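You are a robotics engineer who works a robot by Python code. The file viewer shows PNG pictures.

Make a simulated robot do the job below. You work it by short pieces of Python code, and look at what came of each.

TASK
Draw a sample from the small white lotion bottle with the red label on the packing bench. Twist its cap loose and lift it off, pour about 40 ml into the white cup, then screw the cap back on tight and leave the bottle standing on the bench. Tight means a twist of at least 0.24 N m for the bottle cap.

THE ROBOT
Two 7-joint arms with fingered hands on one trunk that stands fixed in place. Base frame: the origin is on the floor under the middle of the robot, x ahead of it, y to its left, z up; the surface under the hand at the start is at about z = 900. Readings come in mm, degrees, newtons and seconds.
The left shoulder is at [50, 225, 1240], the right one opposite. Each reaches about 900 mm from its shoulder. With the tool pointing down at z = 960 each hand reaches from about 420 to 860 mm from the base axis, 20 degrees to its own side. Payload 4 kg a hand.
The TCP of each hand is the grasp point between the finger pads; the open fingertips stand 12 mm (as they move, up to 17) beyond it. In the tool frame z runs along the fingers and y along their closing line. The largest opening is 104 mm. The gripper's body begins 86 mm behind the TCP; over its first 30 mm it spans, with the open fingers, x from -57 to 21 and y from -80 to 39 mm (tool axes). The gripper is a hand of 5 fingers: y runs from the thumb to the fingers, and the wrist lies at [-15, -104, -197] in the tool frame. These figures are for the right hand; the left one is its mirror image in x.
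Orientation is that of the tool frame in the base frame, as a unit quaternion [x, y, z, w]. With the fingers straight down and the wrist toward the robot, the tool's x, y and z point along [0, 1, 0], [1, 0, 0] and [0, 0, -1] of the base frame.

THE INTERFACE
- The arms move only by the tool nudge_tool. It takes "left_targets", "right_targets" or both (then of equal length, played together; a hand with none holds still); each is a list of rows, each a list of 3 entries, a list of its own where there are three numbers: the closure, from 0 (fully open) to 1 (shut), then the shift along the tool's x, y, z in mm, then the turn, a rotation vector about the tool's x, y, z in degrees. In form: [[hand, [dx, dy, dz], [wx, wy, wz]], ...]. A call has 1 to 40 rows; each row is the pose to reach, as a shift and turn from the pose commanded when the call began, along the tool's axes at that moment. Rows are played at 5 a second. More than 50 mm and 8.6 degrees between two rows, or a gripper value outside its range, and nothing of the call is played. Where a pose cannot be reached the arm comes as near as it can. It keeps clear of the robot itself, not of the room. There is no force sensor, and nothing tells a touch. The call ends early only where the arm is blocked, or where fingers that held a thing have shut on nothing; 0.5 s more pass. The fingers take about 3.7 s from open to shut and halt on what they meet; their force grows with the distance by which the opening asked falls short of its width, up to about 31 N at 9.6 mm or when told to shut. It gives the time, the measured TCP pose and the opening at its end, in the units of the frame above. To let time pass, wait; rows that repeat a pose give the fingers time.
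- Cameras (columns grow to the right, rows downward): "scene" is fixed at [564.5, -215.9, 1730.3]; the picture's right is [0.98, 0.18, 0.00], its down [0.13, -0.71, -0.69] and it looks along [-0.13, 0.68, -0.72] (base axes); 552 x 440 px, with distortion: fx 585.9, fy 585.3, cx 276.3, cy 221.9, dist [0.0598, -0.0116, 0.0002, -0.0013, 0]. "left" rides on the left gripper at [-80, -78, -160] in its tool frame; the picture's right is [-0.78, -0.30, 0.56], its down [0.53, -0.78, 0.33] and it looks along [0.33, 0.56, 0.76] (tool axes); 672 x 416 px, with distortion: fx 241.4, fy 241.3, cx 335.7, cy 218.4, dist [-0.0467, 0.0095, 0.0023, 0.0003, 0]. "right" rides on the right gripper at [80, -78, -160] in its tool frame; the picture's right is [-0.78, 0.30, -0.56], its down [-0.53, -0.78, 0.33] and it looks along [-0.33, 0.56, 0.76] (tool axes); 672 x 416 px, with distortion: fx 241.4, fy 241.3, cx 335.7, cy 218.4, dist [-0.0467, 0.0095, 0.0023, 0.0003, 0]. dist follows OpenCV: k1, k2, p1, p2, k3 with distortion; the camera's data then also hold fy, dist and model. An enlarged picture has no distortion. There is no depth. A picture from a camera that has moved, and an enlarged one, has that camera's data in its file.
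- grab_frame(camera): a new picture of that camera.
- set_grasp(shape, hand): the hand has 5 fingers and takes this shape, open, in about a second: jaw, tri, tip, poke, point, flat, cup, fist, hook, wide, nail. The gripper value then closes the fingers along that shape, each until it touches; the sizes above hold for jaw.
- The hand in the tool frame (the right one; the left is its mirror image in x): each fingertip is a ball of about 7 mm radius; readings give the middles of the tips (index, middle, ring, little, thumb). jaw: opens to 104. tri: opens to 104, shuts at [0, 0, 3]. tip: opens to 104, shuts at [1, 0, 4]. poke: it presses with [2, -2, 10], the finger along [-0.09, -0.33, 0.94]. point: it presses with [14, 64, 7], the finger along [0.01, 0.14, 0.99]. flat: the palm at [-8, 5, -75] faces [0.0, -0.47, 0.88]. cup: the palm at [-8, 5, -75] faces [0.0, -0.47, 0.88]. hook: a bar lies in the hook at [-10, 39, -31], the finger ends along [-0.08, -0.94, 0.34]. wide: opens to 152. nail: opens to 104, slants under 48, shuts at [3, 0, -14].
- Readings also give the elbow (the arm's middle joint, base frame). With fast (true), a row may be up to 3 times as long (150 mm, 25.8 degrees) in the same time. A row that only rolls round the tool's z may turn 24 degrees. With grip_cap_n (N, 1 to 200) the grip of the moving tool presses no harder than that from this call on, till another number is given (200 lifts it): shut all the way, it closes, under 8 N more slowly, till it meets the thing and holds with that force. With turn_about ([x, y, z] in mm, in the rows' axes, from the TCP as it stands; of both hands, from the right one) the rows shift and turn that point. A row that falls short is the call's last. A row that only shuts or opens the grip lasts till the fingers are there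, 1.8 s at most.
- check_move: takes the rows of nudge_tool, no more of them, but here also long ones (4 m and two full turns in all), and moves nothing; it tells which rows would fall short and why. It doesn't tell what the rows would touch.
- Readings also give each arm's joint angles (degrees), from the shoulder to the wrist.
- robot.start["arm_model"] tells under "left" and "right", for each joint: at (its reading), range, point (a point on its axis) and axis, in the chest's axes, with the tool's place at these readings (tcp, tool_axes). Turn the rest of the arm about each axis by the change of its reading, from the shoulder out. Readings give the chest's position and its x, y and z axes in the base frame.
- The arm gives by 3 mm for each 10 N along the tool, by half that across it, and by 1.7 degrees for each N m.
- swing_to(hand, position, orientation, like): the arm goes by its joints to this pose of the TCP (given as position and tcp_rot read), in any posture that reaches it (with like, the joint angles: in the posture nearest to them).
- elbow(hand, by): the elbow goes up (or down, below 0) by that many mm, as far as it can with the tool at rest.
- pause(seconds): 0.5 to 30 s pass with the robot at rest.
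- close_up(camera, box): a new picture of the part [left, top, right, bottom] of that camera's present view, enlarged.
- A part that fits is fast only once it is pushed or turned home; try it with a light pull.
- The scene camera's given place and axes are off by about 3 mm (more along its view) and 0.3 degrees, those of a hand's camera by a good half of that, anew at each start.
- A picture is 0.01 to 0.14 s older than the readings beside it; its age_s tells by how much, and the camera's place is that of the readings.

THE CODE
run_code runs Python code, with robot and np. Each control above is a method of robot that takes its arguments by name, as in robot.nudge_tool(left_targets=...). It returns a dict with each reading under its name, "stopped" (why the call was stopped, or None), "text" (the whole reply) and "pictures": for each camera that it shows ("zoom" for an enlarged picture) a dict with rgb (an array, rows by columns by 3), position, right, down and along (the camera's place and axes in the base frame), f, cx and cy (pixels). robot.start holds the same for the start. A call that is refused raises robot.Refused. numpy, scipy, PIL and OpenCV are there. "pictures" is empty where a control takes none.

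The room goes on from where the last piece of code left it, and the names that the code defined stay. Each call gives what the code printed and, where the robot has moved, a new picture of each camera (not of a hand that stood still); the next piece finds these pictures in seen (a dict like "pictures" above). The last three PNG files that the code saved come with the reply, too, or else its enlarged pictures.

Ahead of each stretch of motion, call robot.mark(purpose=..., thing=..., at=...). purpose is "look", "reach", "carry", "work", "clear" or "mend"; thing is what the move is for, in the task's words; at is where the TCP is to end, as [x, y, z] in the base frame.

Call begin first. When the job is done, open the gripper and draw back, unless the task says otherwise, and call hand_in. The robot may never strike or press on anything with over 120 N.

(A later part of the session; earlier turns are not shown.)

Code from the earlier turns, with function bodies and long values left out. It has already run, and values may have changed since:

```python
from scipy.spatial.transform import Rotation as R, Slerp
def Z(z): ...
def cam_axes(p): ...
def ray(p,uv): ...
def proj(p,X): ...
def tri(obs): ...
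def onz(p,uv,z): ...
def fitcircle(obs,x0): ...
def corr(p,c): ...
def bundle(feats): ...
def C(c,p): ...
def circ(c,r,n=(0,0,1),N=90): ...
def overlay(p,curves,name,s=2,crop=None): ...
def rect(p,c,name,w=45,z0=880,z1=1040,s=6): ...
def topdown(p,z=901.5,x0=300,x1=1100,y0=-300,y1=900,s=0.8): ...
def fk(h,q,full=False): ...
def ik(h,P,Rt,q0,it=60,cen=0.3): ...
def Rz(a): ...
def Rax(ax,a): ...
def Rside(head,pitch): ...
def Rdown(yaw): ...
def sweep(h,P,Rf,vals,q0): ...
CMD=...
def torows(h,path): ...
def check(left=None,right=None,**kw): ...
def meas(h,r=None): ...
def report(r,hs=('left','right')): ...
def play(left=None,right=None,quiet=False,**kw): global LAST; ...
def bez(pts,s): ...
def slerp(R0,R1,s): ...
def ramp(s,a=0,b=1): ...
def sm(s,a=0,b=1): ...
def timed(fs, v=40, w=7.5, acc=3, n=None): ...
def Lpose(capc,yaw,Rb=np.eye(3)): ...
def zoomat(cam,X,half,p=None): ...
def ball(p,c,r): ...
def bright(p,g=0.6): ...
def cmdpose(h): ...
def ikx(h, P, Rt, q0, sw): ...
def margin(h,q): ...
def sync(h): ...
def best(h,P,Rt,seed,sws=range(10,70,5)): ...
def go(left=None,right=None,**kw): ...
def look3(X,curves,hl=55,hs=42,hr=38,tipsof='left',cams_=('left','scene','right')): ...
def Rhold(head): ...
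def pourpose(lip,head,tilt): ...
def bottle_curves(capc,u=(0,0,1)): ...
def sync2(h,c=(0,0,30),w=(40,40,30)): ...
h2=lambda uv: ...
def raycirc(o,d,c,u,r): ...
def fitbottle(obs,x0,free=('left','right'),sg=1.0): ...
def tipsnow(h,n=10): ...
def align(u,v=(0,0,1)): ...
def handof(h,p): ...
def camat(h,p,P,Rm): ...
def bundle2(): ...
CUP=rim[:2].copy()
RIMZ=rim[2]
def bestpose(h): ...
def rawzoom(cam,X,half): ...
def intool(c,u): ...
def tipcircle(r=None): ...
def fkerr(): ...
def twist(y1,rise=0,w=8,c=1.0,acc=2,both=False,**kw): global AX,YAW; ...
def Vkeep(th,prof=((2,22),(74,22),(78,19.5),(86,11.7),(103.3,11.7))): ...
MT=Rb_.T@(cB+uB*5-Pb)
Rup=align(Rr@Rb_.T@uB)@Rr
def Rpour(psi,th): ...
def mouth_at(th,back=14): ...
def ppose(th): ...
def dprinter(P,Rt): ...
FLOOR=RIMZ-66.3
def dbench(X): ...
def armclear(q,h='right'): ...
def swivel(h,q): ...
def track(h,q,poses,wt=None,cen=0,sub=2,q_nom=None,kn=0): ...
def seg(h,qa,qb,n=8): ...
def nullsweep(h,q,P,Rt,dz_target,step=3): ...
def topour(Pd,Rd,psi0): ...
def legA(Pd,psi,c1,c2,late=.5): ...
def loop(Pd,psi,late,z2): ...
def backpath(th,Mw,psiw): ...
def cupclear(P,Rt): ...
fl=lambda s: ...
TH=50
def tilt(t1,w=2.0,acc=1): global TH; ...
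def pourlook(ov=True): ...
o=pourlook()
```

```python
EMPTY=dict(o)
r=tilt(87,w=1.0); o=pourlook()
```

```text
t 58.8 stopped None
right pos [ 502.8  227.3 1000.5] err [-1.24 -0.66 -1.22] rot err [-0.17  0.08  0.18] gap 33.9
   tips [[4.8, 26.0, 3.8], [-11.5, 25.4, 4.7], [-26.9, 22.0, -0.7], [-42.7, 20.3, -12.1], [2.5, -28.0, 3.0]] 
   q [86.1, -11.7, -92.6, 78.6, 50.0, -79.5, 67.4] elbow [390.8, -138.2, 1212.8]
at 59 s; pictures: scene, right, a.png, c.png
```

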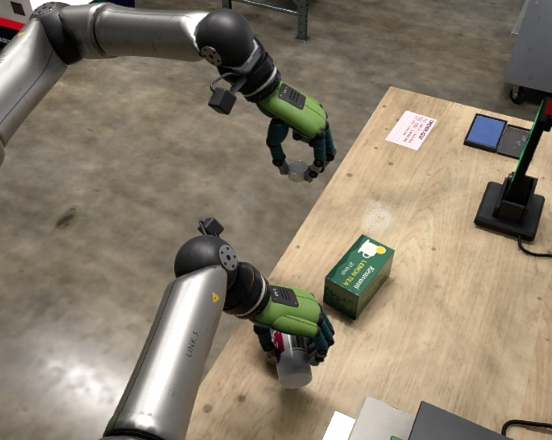

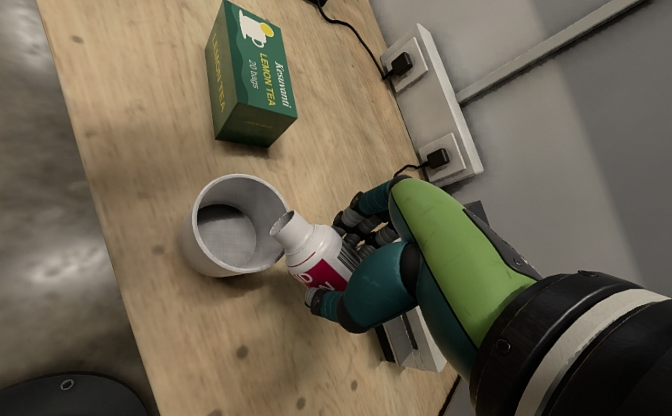

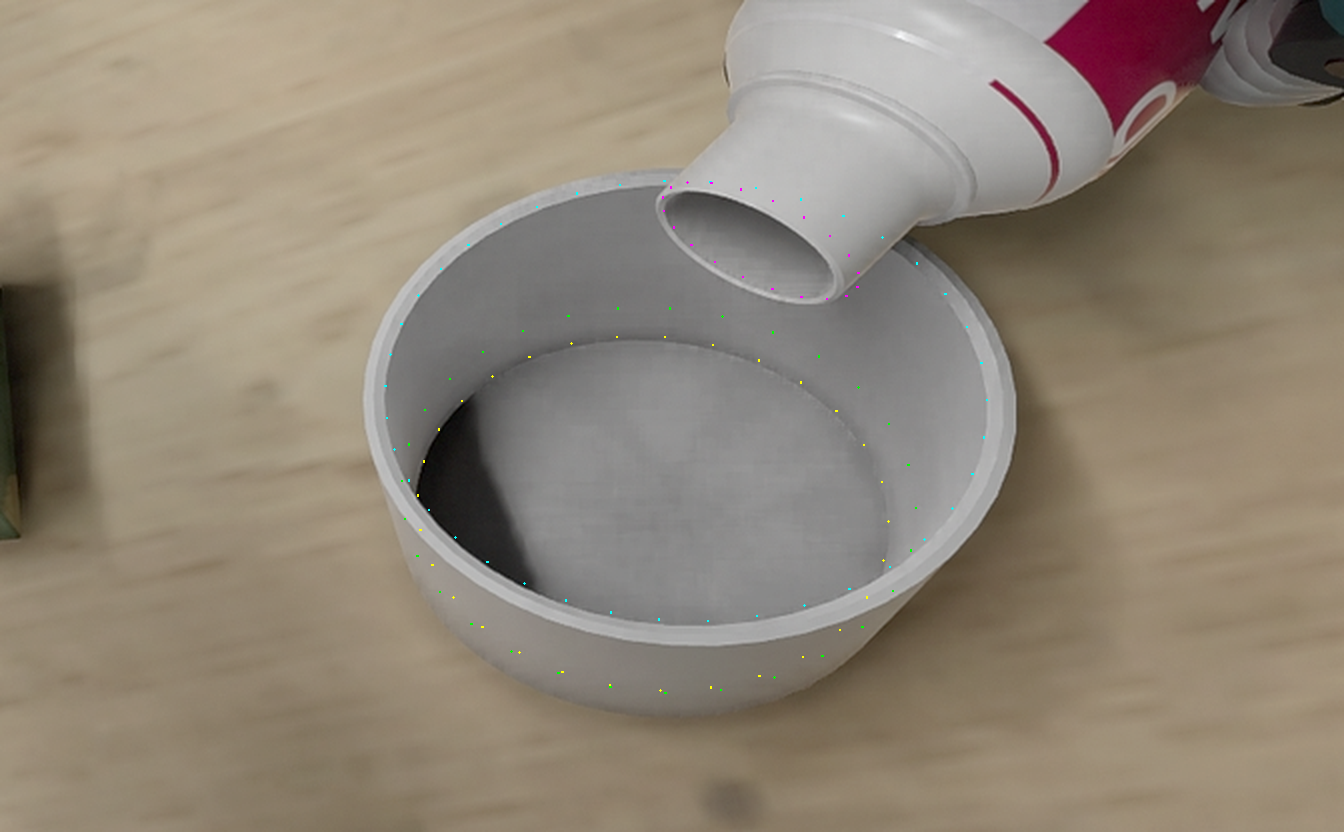

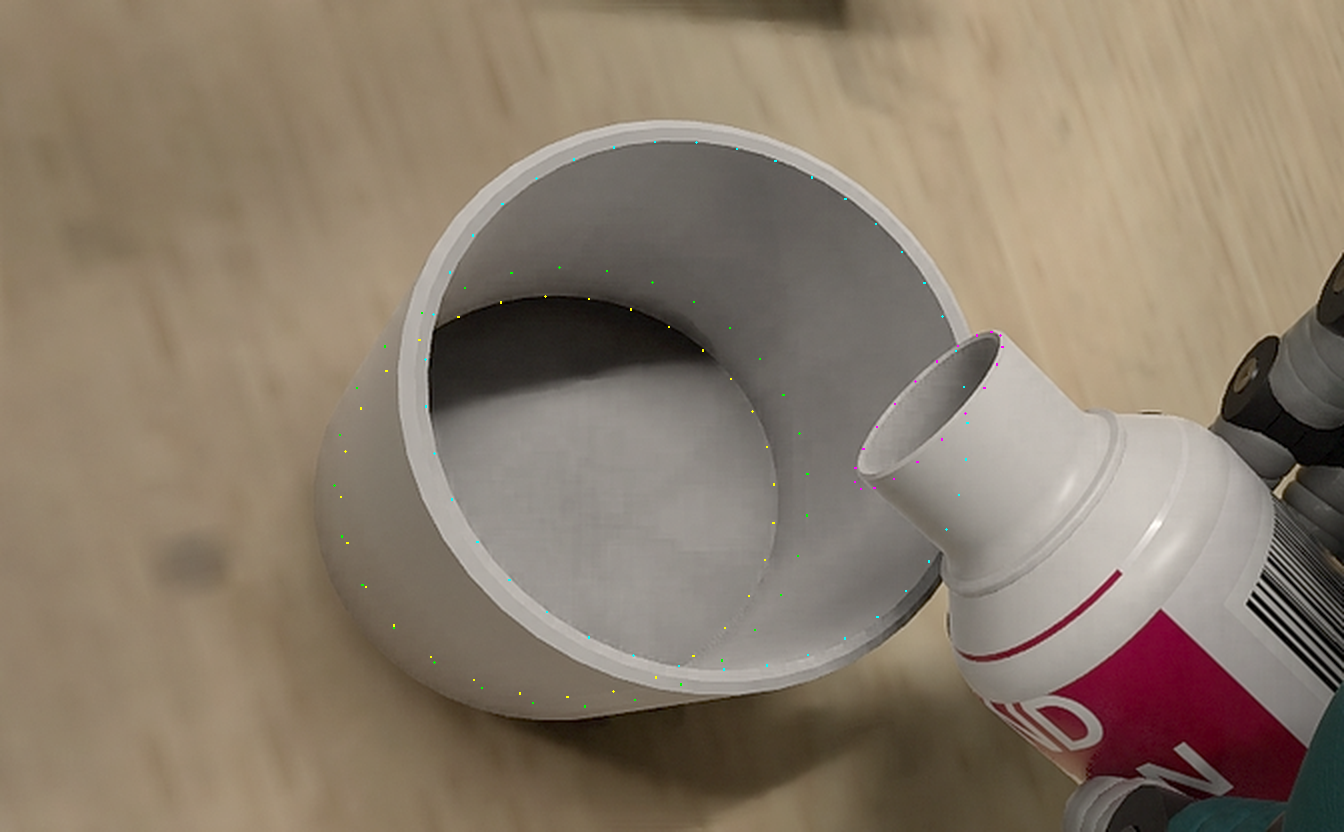

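```python
EMPTY=dict(o)
obs={'left':(o['left'],{'mouth':[(656,207),(720,191),(842,282),(790,302)],'sil':[(1100,170),(1170,108)],'red':[(993,82),(1045,133),(1053,185)]}),
'right':(o['right'],{'mouth':[(857,467),(992,330),(950,425),(915,380)],'sil':[(1275,492),(1335,552),(1005,715),(1075,772)],'red':[(1120,572),(970,657),(1050,635)]})}
P,Rt=bestpose('right'); u=Rt@Rup.T@[0,0,1.]; rv=np.degrees(R.from_matrix(align(np.array([0,0,1.]),u)).as_rotvec())
c_,u_,_=fitbottle(obs,[*(P+Rt@MT-5*u),rv[0],rv[1],0],sg=.5); print('tilt',np.degrees(np.arccos(u_[2]))); intool(c_,u_)
LAST=robot.pause(seconds=3); o=pourlook()
```

```text
cap middle [ 486.26  271.98 1003.79] tilt xy [-82.73 -27.87] spin 0.0 u [-0.32  0.95  0.05] cam shifts [ 0.49 -0.43 -0.41 -0.54] 
res [ 0.2 -0.2 -0.1 -0.  -0.5  0.1 -0.3  0.2  0.1  0.2  0.3 -0.2 -0.2 -0.
 -0.1 -0.1  0.2 -0.2  0.  -0.2 -0.2  0.1  0.1  0.2  0. ]
tilt 87.29332259383477
in right tool [46.58  2.88 -8.54] [ 0.98  0.11 -0.18]
in left tool [-177.57   11.09  136.24] [ 0.95 -0.32 -0.05]
at 62 s; pictures: scene, a.png, c.png
```

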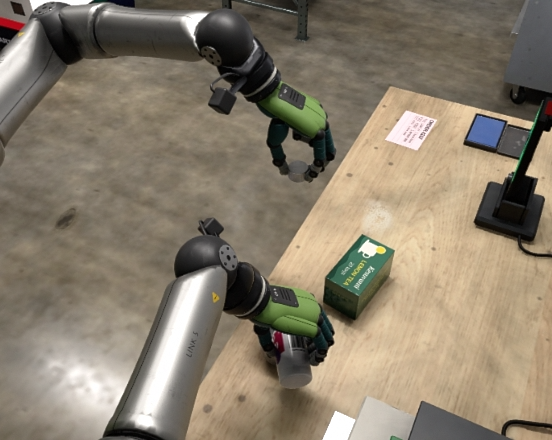

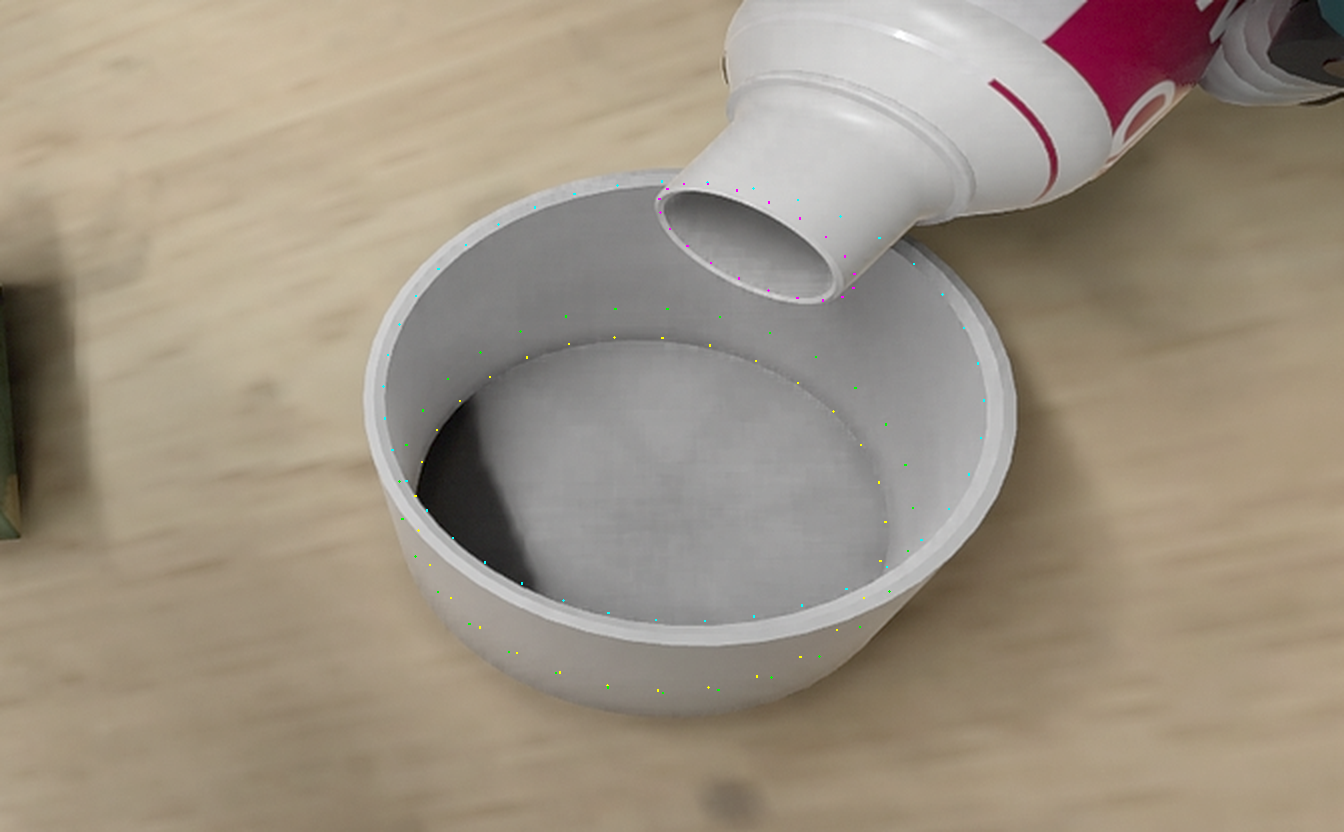

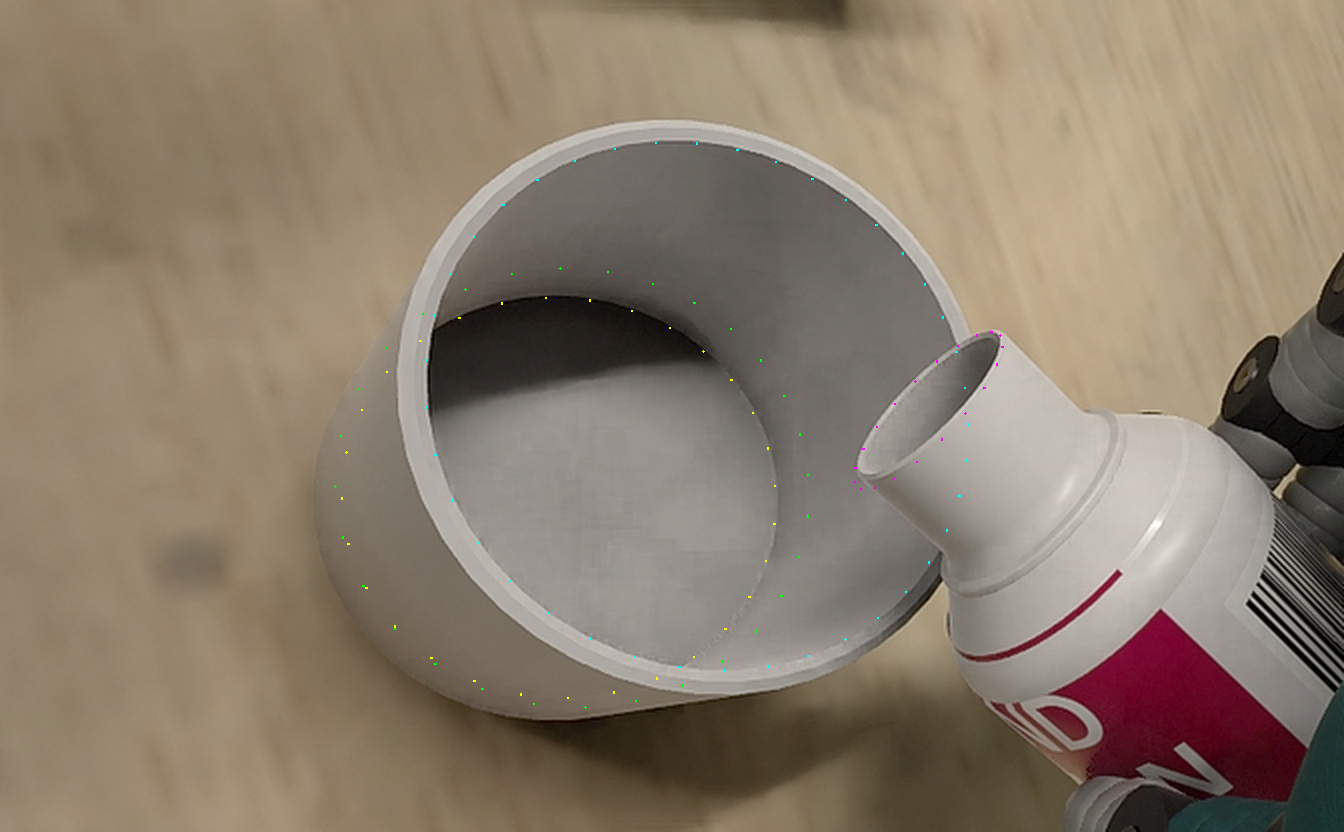

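```python
MT=np.array([51.3,3.3,-9.0])
def ppose2(th,ph,back=12,roll=0):
    t=np.radians(th); d=Rz(ph)[:,0]; u=np.sin(t)*d+np.array([0,0,np.cos(t)])
    s=(40-back+10.3*np.cos(t))/np.sin(t); lip=np.array([*CUP,RIMZ+max(s*np.cos(t)+10.3*np.sin(t)+9,12)])-back*d
    M=lip+12.7*(-np.cos(t)*d+np.array([0,0,np.sin(t)])); Rt=Rax(u,roll)@Rpour(ph-75,th)
    return M-Rt@MT,Rt,1.0
qn=np.array(LAST['right_joint angles'])
for ph in (130,145,160):
  for roll in (0,-15):
    ps=[ppose2(87+8*s,110+(ph-110)*s,roll=roll*s) for s in (.25,.5,.75,1)]+[ppose2(t,ph,roll=roll) for t in range(100,151,10)]
    a=track('right',qn,ps)
    print(ph,roll,check(right=ps)['text'].split('\n')[0][:150],[int(margin('right',q)) for q in a],a[6].round(),armclear(a[6])[1],fk('right',a[6],True)[2][5].round(),min(cupclear(*p[:2])[0] for p in ps),min(dprinter(*p[:2]) for p in ps))
```

```text
130 0 right hand would fall short: row 7, 8, 9, 10 (row 7: the arm would meet the robot's body; short by 3.0 mm and 4.0 degrees; no clear posture reaches th [10, 10, 10, 10, 7, 2, 0, 0, 0, 0] [  93.  -23. -103.   68.   47.  -83.   43.] [ 364.  -70. 1252.] [ 387.  253. 1185.] 9.0 51
130 -15 right hand would fall short: row 9, 10 (row 9: the arm would meet the robot's body; short by 7.0 mm and 8.0 degrees; no clear posture reaches the last [11, 12, 14, 15, 13, 8, 3, 0, 0, 0] [  93.  -20. -107.   82.   33.  -79.   55.] [ 373.  -88. 1253.] [ 337.  226. 1155.] 9.0 53
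145 0 right hand would fall short: row 9, 10 (row 9: the arm would meet the robot's body; short by 10.0 mm and 11.0 degrees; no clear posture reaches the la [11, 11, 12, 11, 10, 6, 2, 0, 0, 0] [  93.  -21. -103.   74.   45.  -72.   34.] [ 370.  -83. 1255.] [ 372.  240. 1184.] 9.0 50
145 -15 every row is in reach [12, 14, 16, 18, 17, 13, 9, 5, 0, 0] [  91.  -13. -106.   86.   27.  -65.   46.] [ 386. -127. 1243.] [ 359.  191. 1155.] 9.0 51
160 0 every row is in reach [12, 12, 12, 11, 11, 9, 7, 4, 0, 0] [  92.  -16. -102.   77.   44.  -60.   23.] [ 382. -111. 1247.] [ 389.  213. 1184.] 9.0 49
160 -15 every row is in reach [13, 15, 18, 19, 19, 17, 15, 13, 10, 7] [  87.   -7. -101.   87.   26.  -50.   32.] [ 394. -162. 1219.] [ 388.  163. 1155.] 9.0 49
at 62 s; pictures: scene
```

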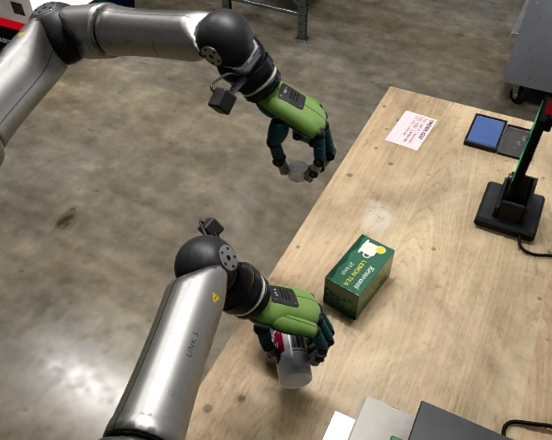

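```python
PHn,ROLL=110,0
def tilt(t1,ph=None,roll=None,w=2.0,acc=1):
    global TH,PHn,ROLL
    ph=PHn if ph is None else ph; roll=ROLL if roll is None else roll
    t0,p0,r0=TH,PHn,ROLL; off=CMD['right'][0]-ppose2(t0,p0,roll=r0)[0]
    def f(s):
        P,Rt,c=ppose2(t0+(t1-t0)*s,p0+(ph-p0)*s,roll=r0+(roll-r0)*s); return P+off*(1-s),Rt,c
    path,=timed([f],w=w,acc=acc)
    robot.mark(purpose='work',thing='lotion bottle over the white cup',at=path[-1][0].tolist())
    r=go(right=path)
    if r: TH,PHn,ROLL=t1,ph,roll
    return r
r=tilt(93,145,-10,w=4.5,acc=2); o=pourlook()
```

```text
t 64.8 stopped None
right pos [ 532.   253.2 1003.7] err [-0.89 -0.69  0.14] rot err [0.19 0.03 0.39] gap 33.9
   tips [[4.8, 26.0, 3.8], [-11.4, 23.7, 4.2], [-26.9, 22.0, -0.7], [-42.7, 20.3, -12.1], [2.5, -28.0, 3.0]] 
   q [83.1, -5.1, -92.3, 80.6, 46.2, -53.5, 35.2] elbow [392.8, -174.1, 1196.7]
at 65 s; pictures: scene, right, a.png, c.png
```

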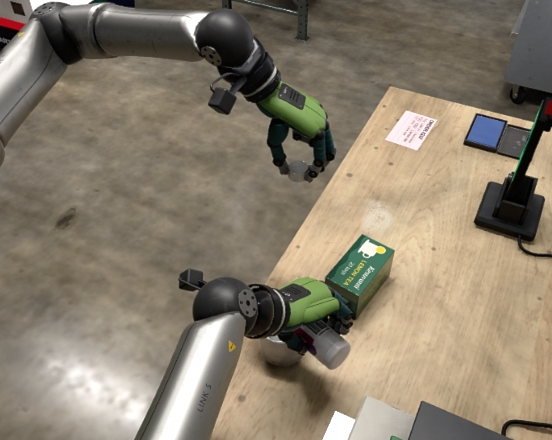

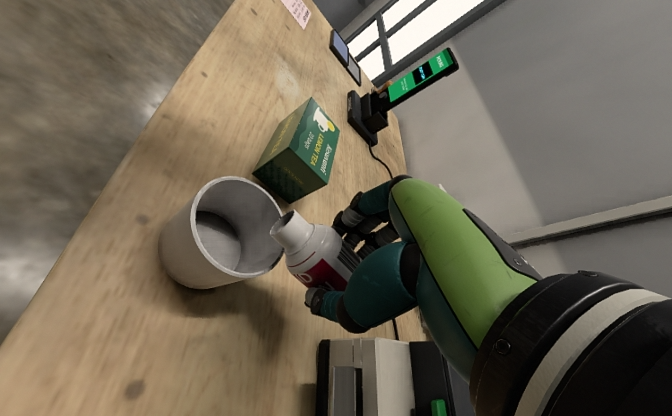

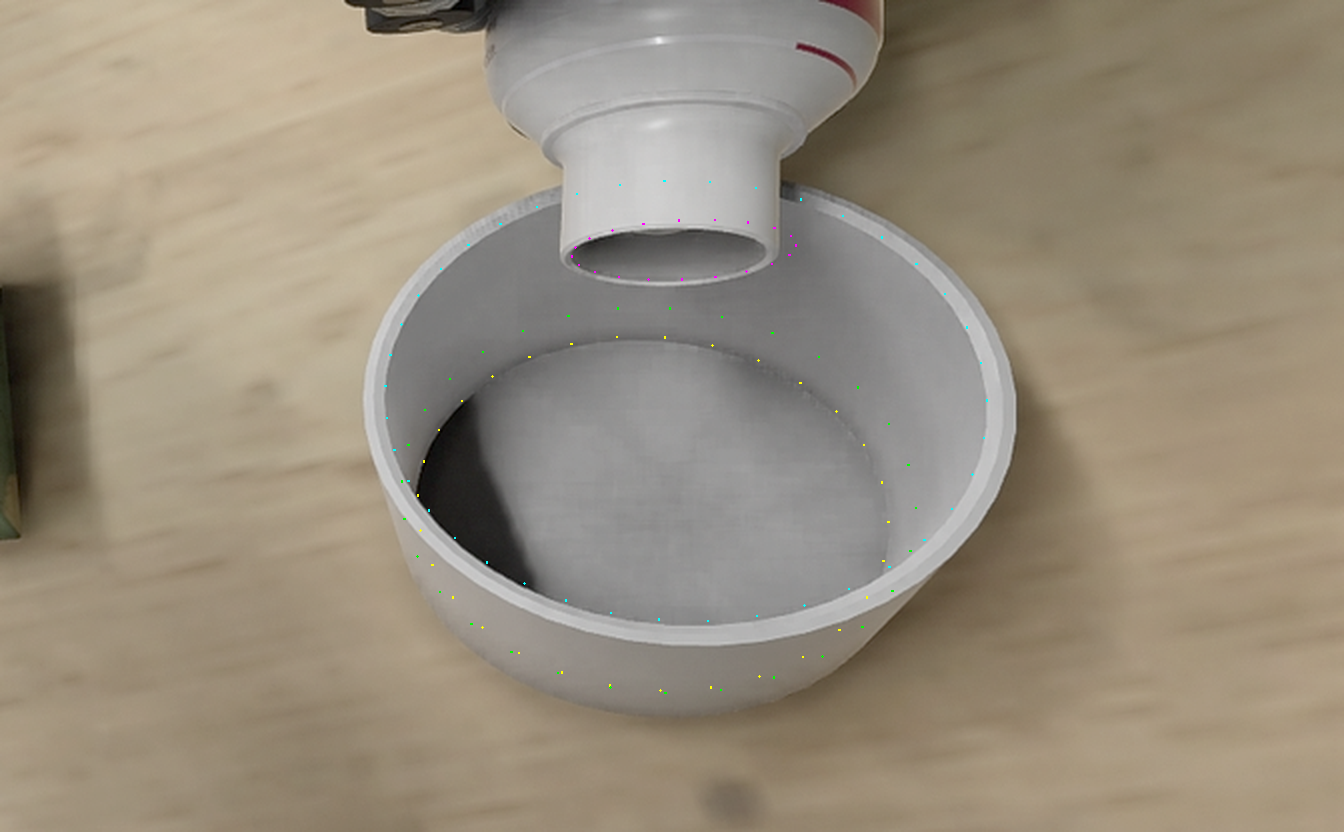

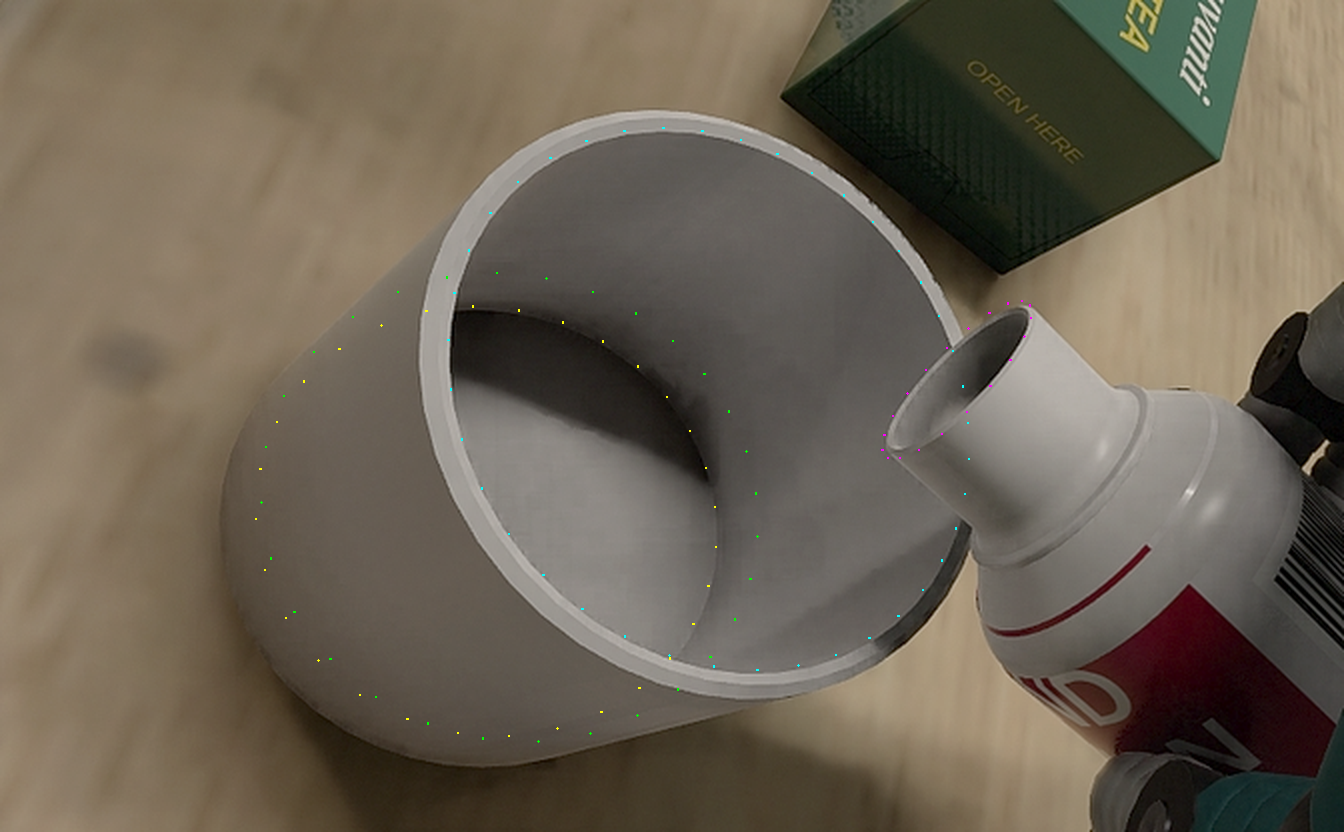

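```python
EMPTY=dict(o)
r=tilt(99,w=1.2); o=pourlook()
```

```text
t 66.8 stopped None
right pos [ 531.   255.5 1007.7] err [-0.27  0.48  1.71] rot err [-0.14  0.08  0.39] gap 33.9
   tips [[4.8, 26.0, 3.8], [-11.4, 23.7, 4.2], [-26.9, 22.0, -0.7], [-42.7, 20.3, -12.1], [2.5, -28.0, 3.0]] 
   q [82.1, -7.0, -91.6, 81.4, 40.3, -58.7, 34.6] elbow [394.2, -163.1, 1191.5]
at 67 s; pictures: scene, right, a.png, c.png
```

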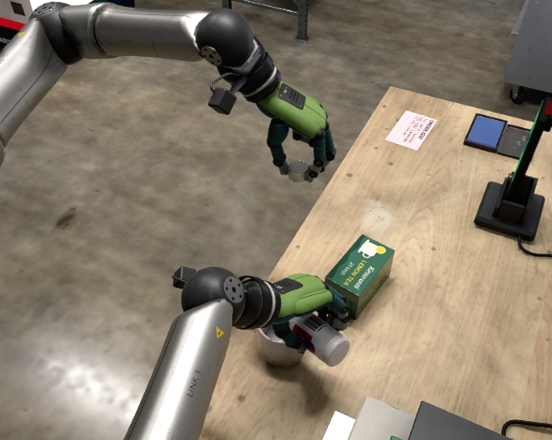

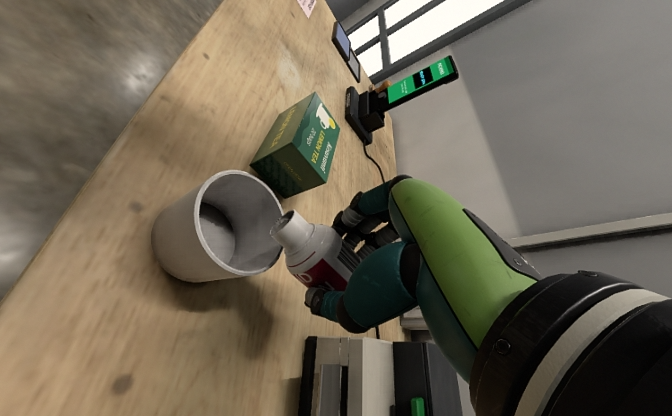

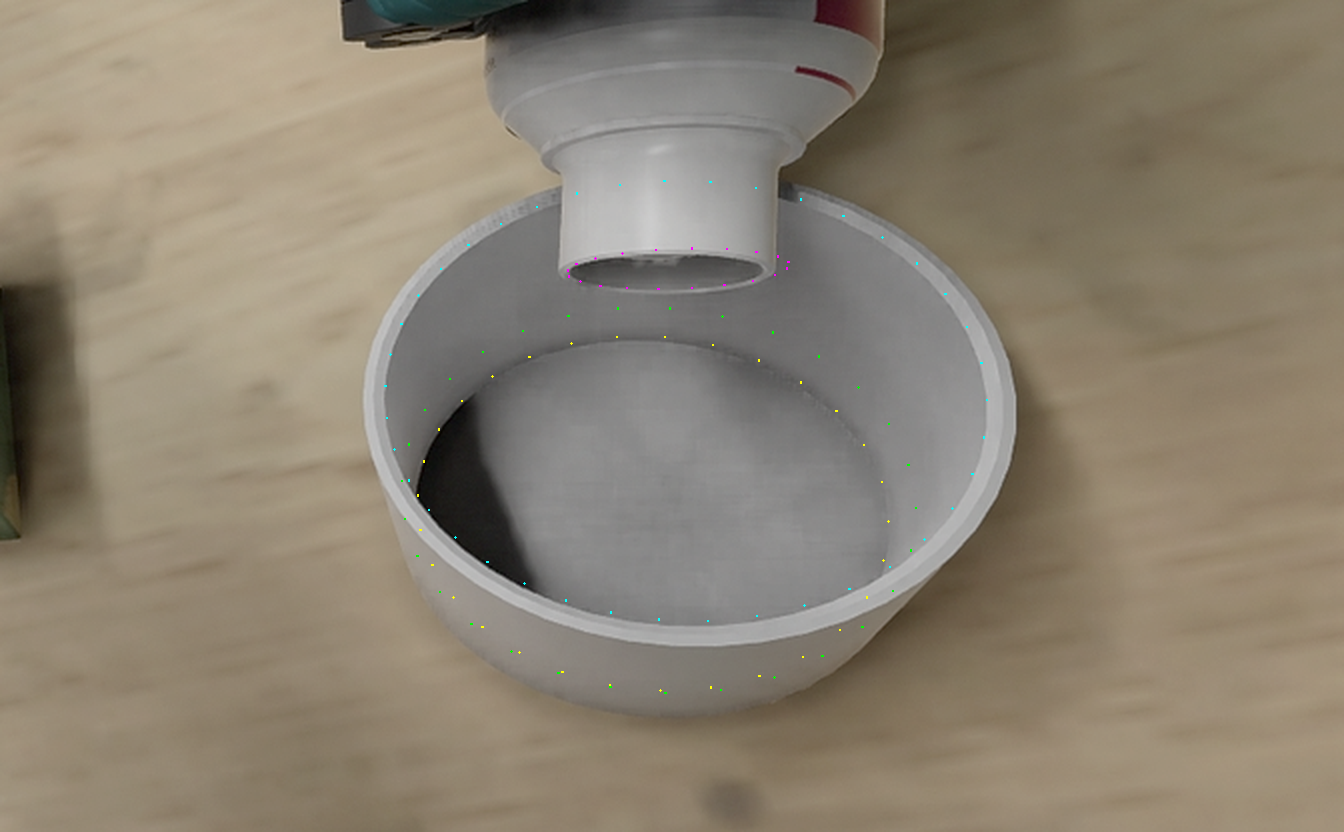

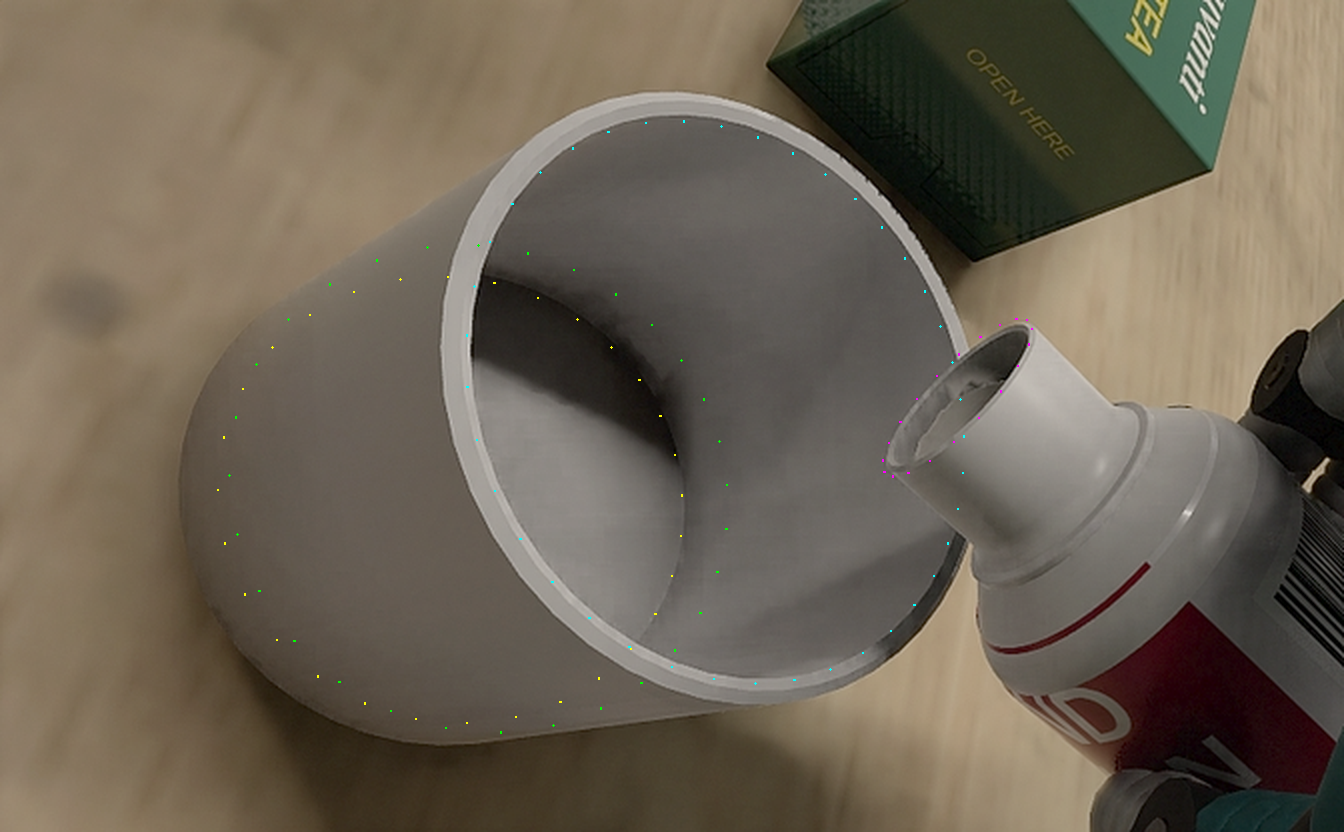

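```python
EMPTY=dict(o)
r=tilt(105,w=1.2); o=pourlook()
```

```text
t 68.9 stopped None
right pos [ 527.8  256.8 1008. ] err [-1.41  0.33 -0.21] rot err [0.2  0.13 0.2 ] gap 33.9
   tips [[4.8, 26.0, 3.8], [-11.4, 23.7, 4.2], [-26.9, 22.0, -0.7], [-42.7, 20.3, -12.1], [2.5, -28.0, 3.0]] 
   q [82.0, -8.7, -92.5, 82.1, 35.5, -62.5, 34.7] elbow [391.0, -151.2, 1192.2]
at 69 s; pictures: scene, right, a.png, c.png
```

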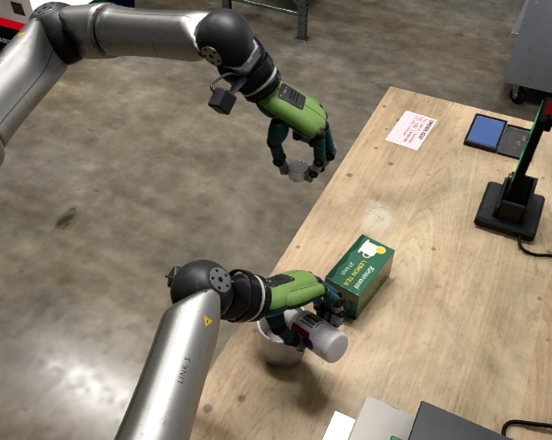

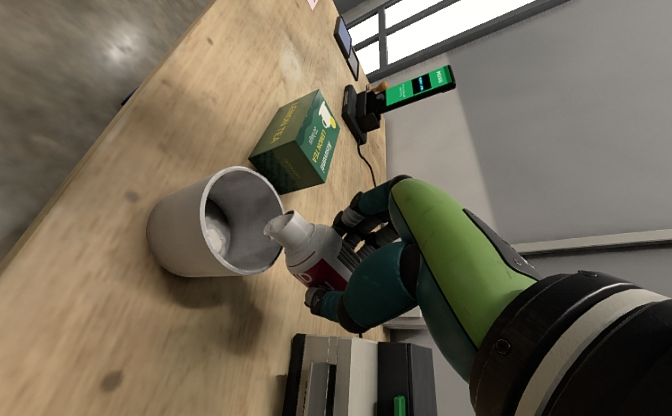

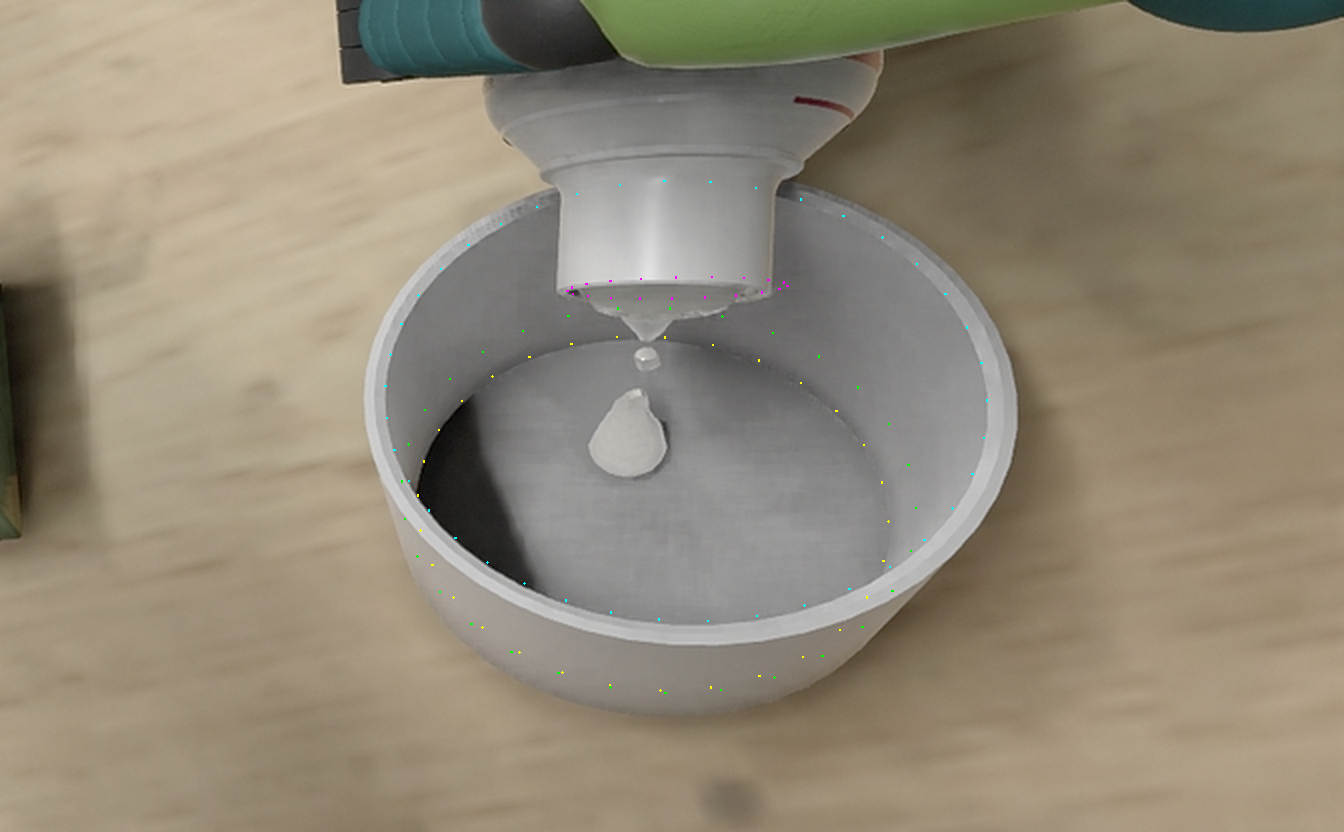

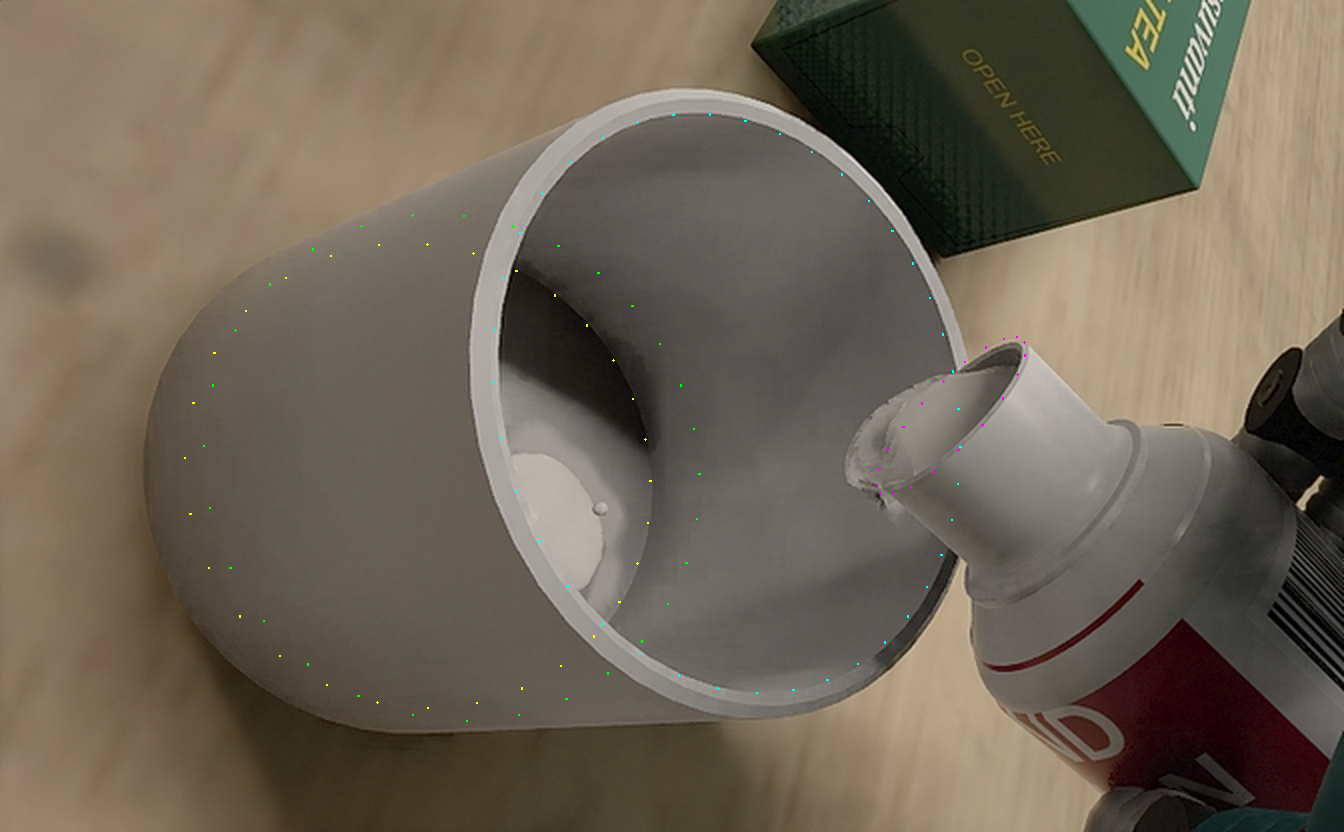

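```python
def lshot(name,half=55):
    raw=rawzoom('left',[*CUP,955],half); p=C('left',raw)
    overlay(bright(p,.8),[circ([*CUP,RIMZ],37,N=40),circ([*CUP,FLOOR],34.7,N=30),circ([*CUP,FLOOR+9.4],37,N=30)],name,crop=(150,60,540,380)); return raw
s1=lshot('a.png'); r=robot.pause(seconds=0.5); print(r['t']); s2=lshot('b.png')
```

```text
72.1
at 72 s; pictures: scene, a.png, b.png
```

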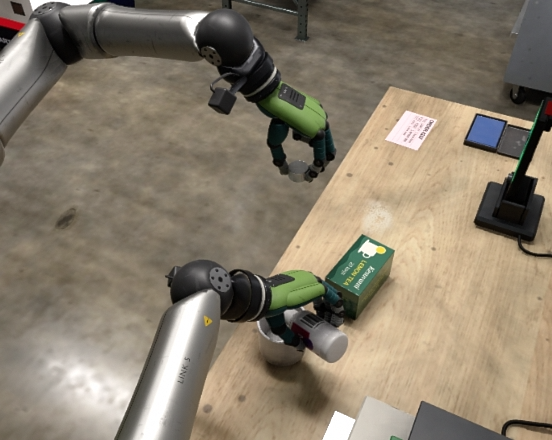

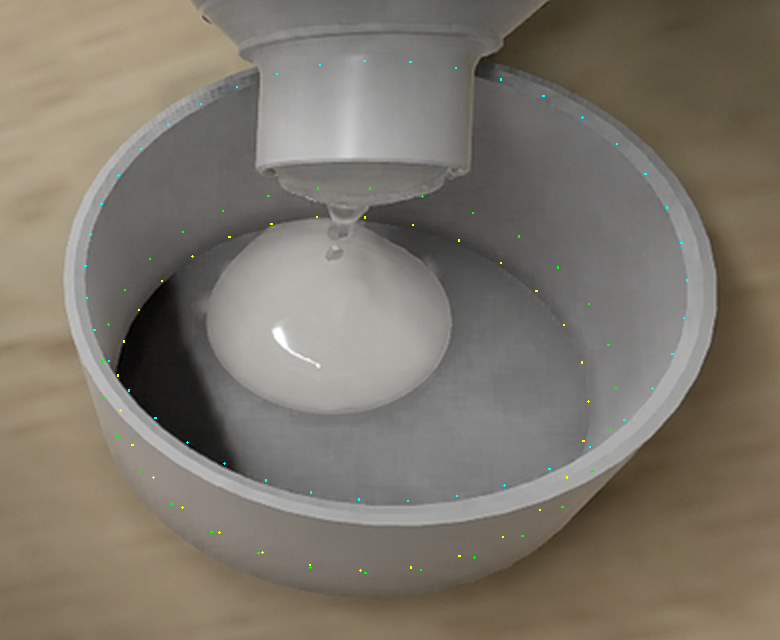

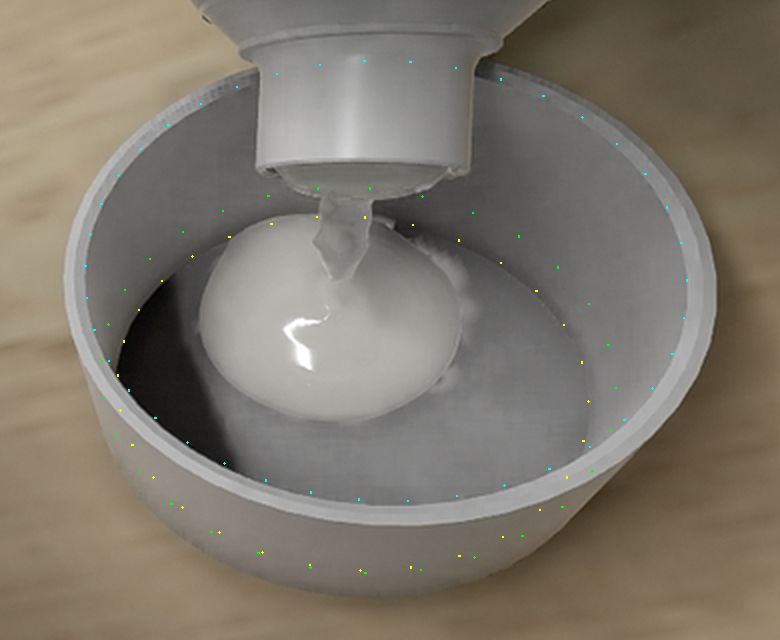

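```python
BACK=12
def tilt(t1,back=None,n=3,ph=None,roll=None):
    global TH,PHn,ROLL,BACK
    ph=PHn if ph is None else ph; roll=ROLL if roll is None else roll; back=BACK if back is None else back
    t0,p0,r0,b0=TH,PHn,ROLL,BACK
    path=[ppose2(t0+(t1-t0)*s,p0+(ph-p0)*s,back=b0+(back-b0)*s,roll=r0+(roll-r0)*s) for s in [sm(i/n)*.5+.5*i/n for i in range(1,n+1)]]
    robot.mark(purpose='work',thing='lotion bottle over the white cup',at=path[-1][0].tolist())
    r=play(right=path,quiet=True); print('t',r['t'])
    TH,PHn,ROLL,BACK=t1,ph,roll,back
    return r
SHOTS=[]
def shots(cs=('left','right','scene')):
    o_={c:rawzoom(c,[*CUP,935],{'left':42,'right':66,'scene':37}[c]) for c in cs}
    for c,n in zip(cs,'abc'):
        overlay(bright(C(c,o_[c]),.8),[circ([*CUP,RIMZ],37,N=40),circ([*CUP,FLOOR],34.7,N=30),circ([*CUP,FLOOR+9.4],37,N=30),np.array([[*CUP,FLOOR+h] for h in range(0,31,5)])],n+'.png')
    SHOTS.append((LAST['t'],o_)); return o_
r=tilt(105,back=3); o=shots()
```

```text
t 72.9
at 73 s; pictures: scene, right, a.png, b.png, c.png
```

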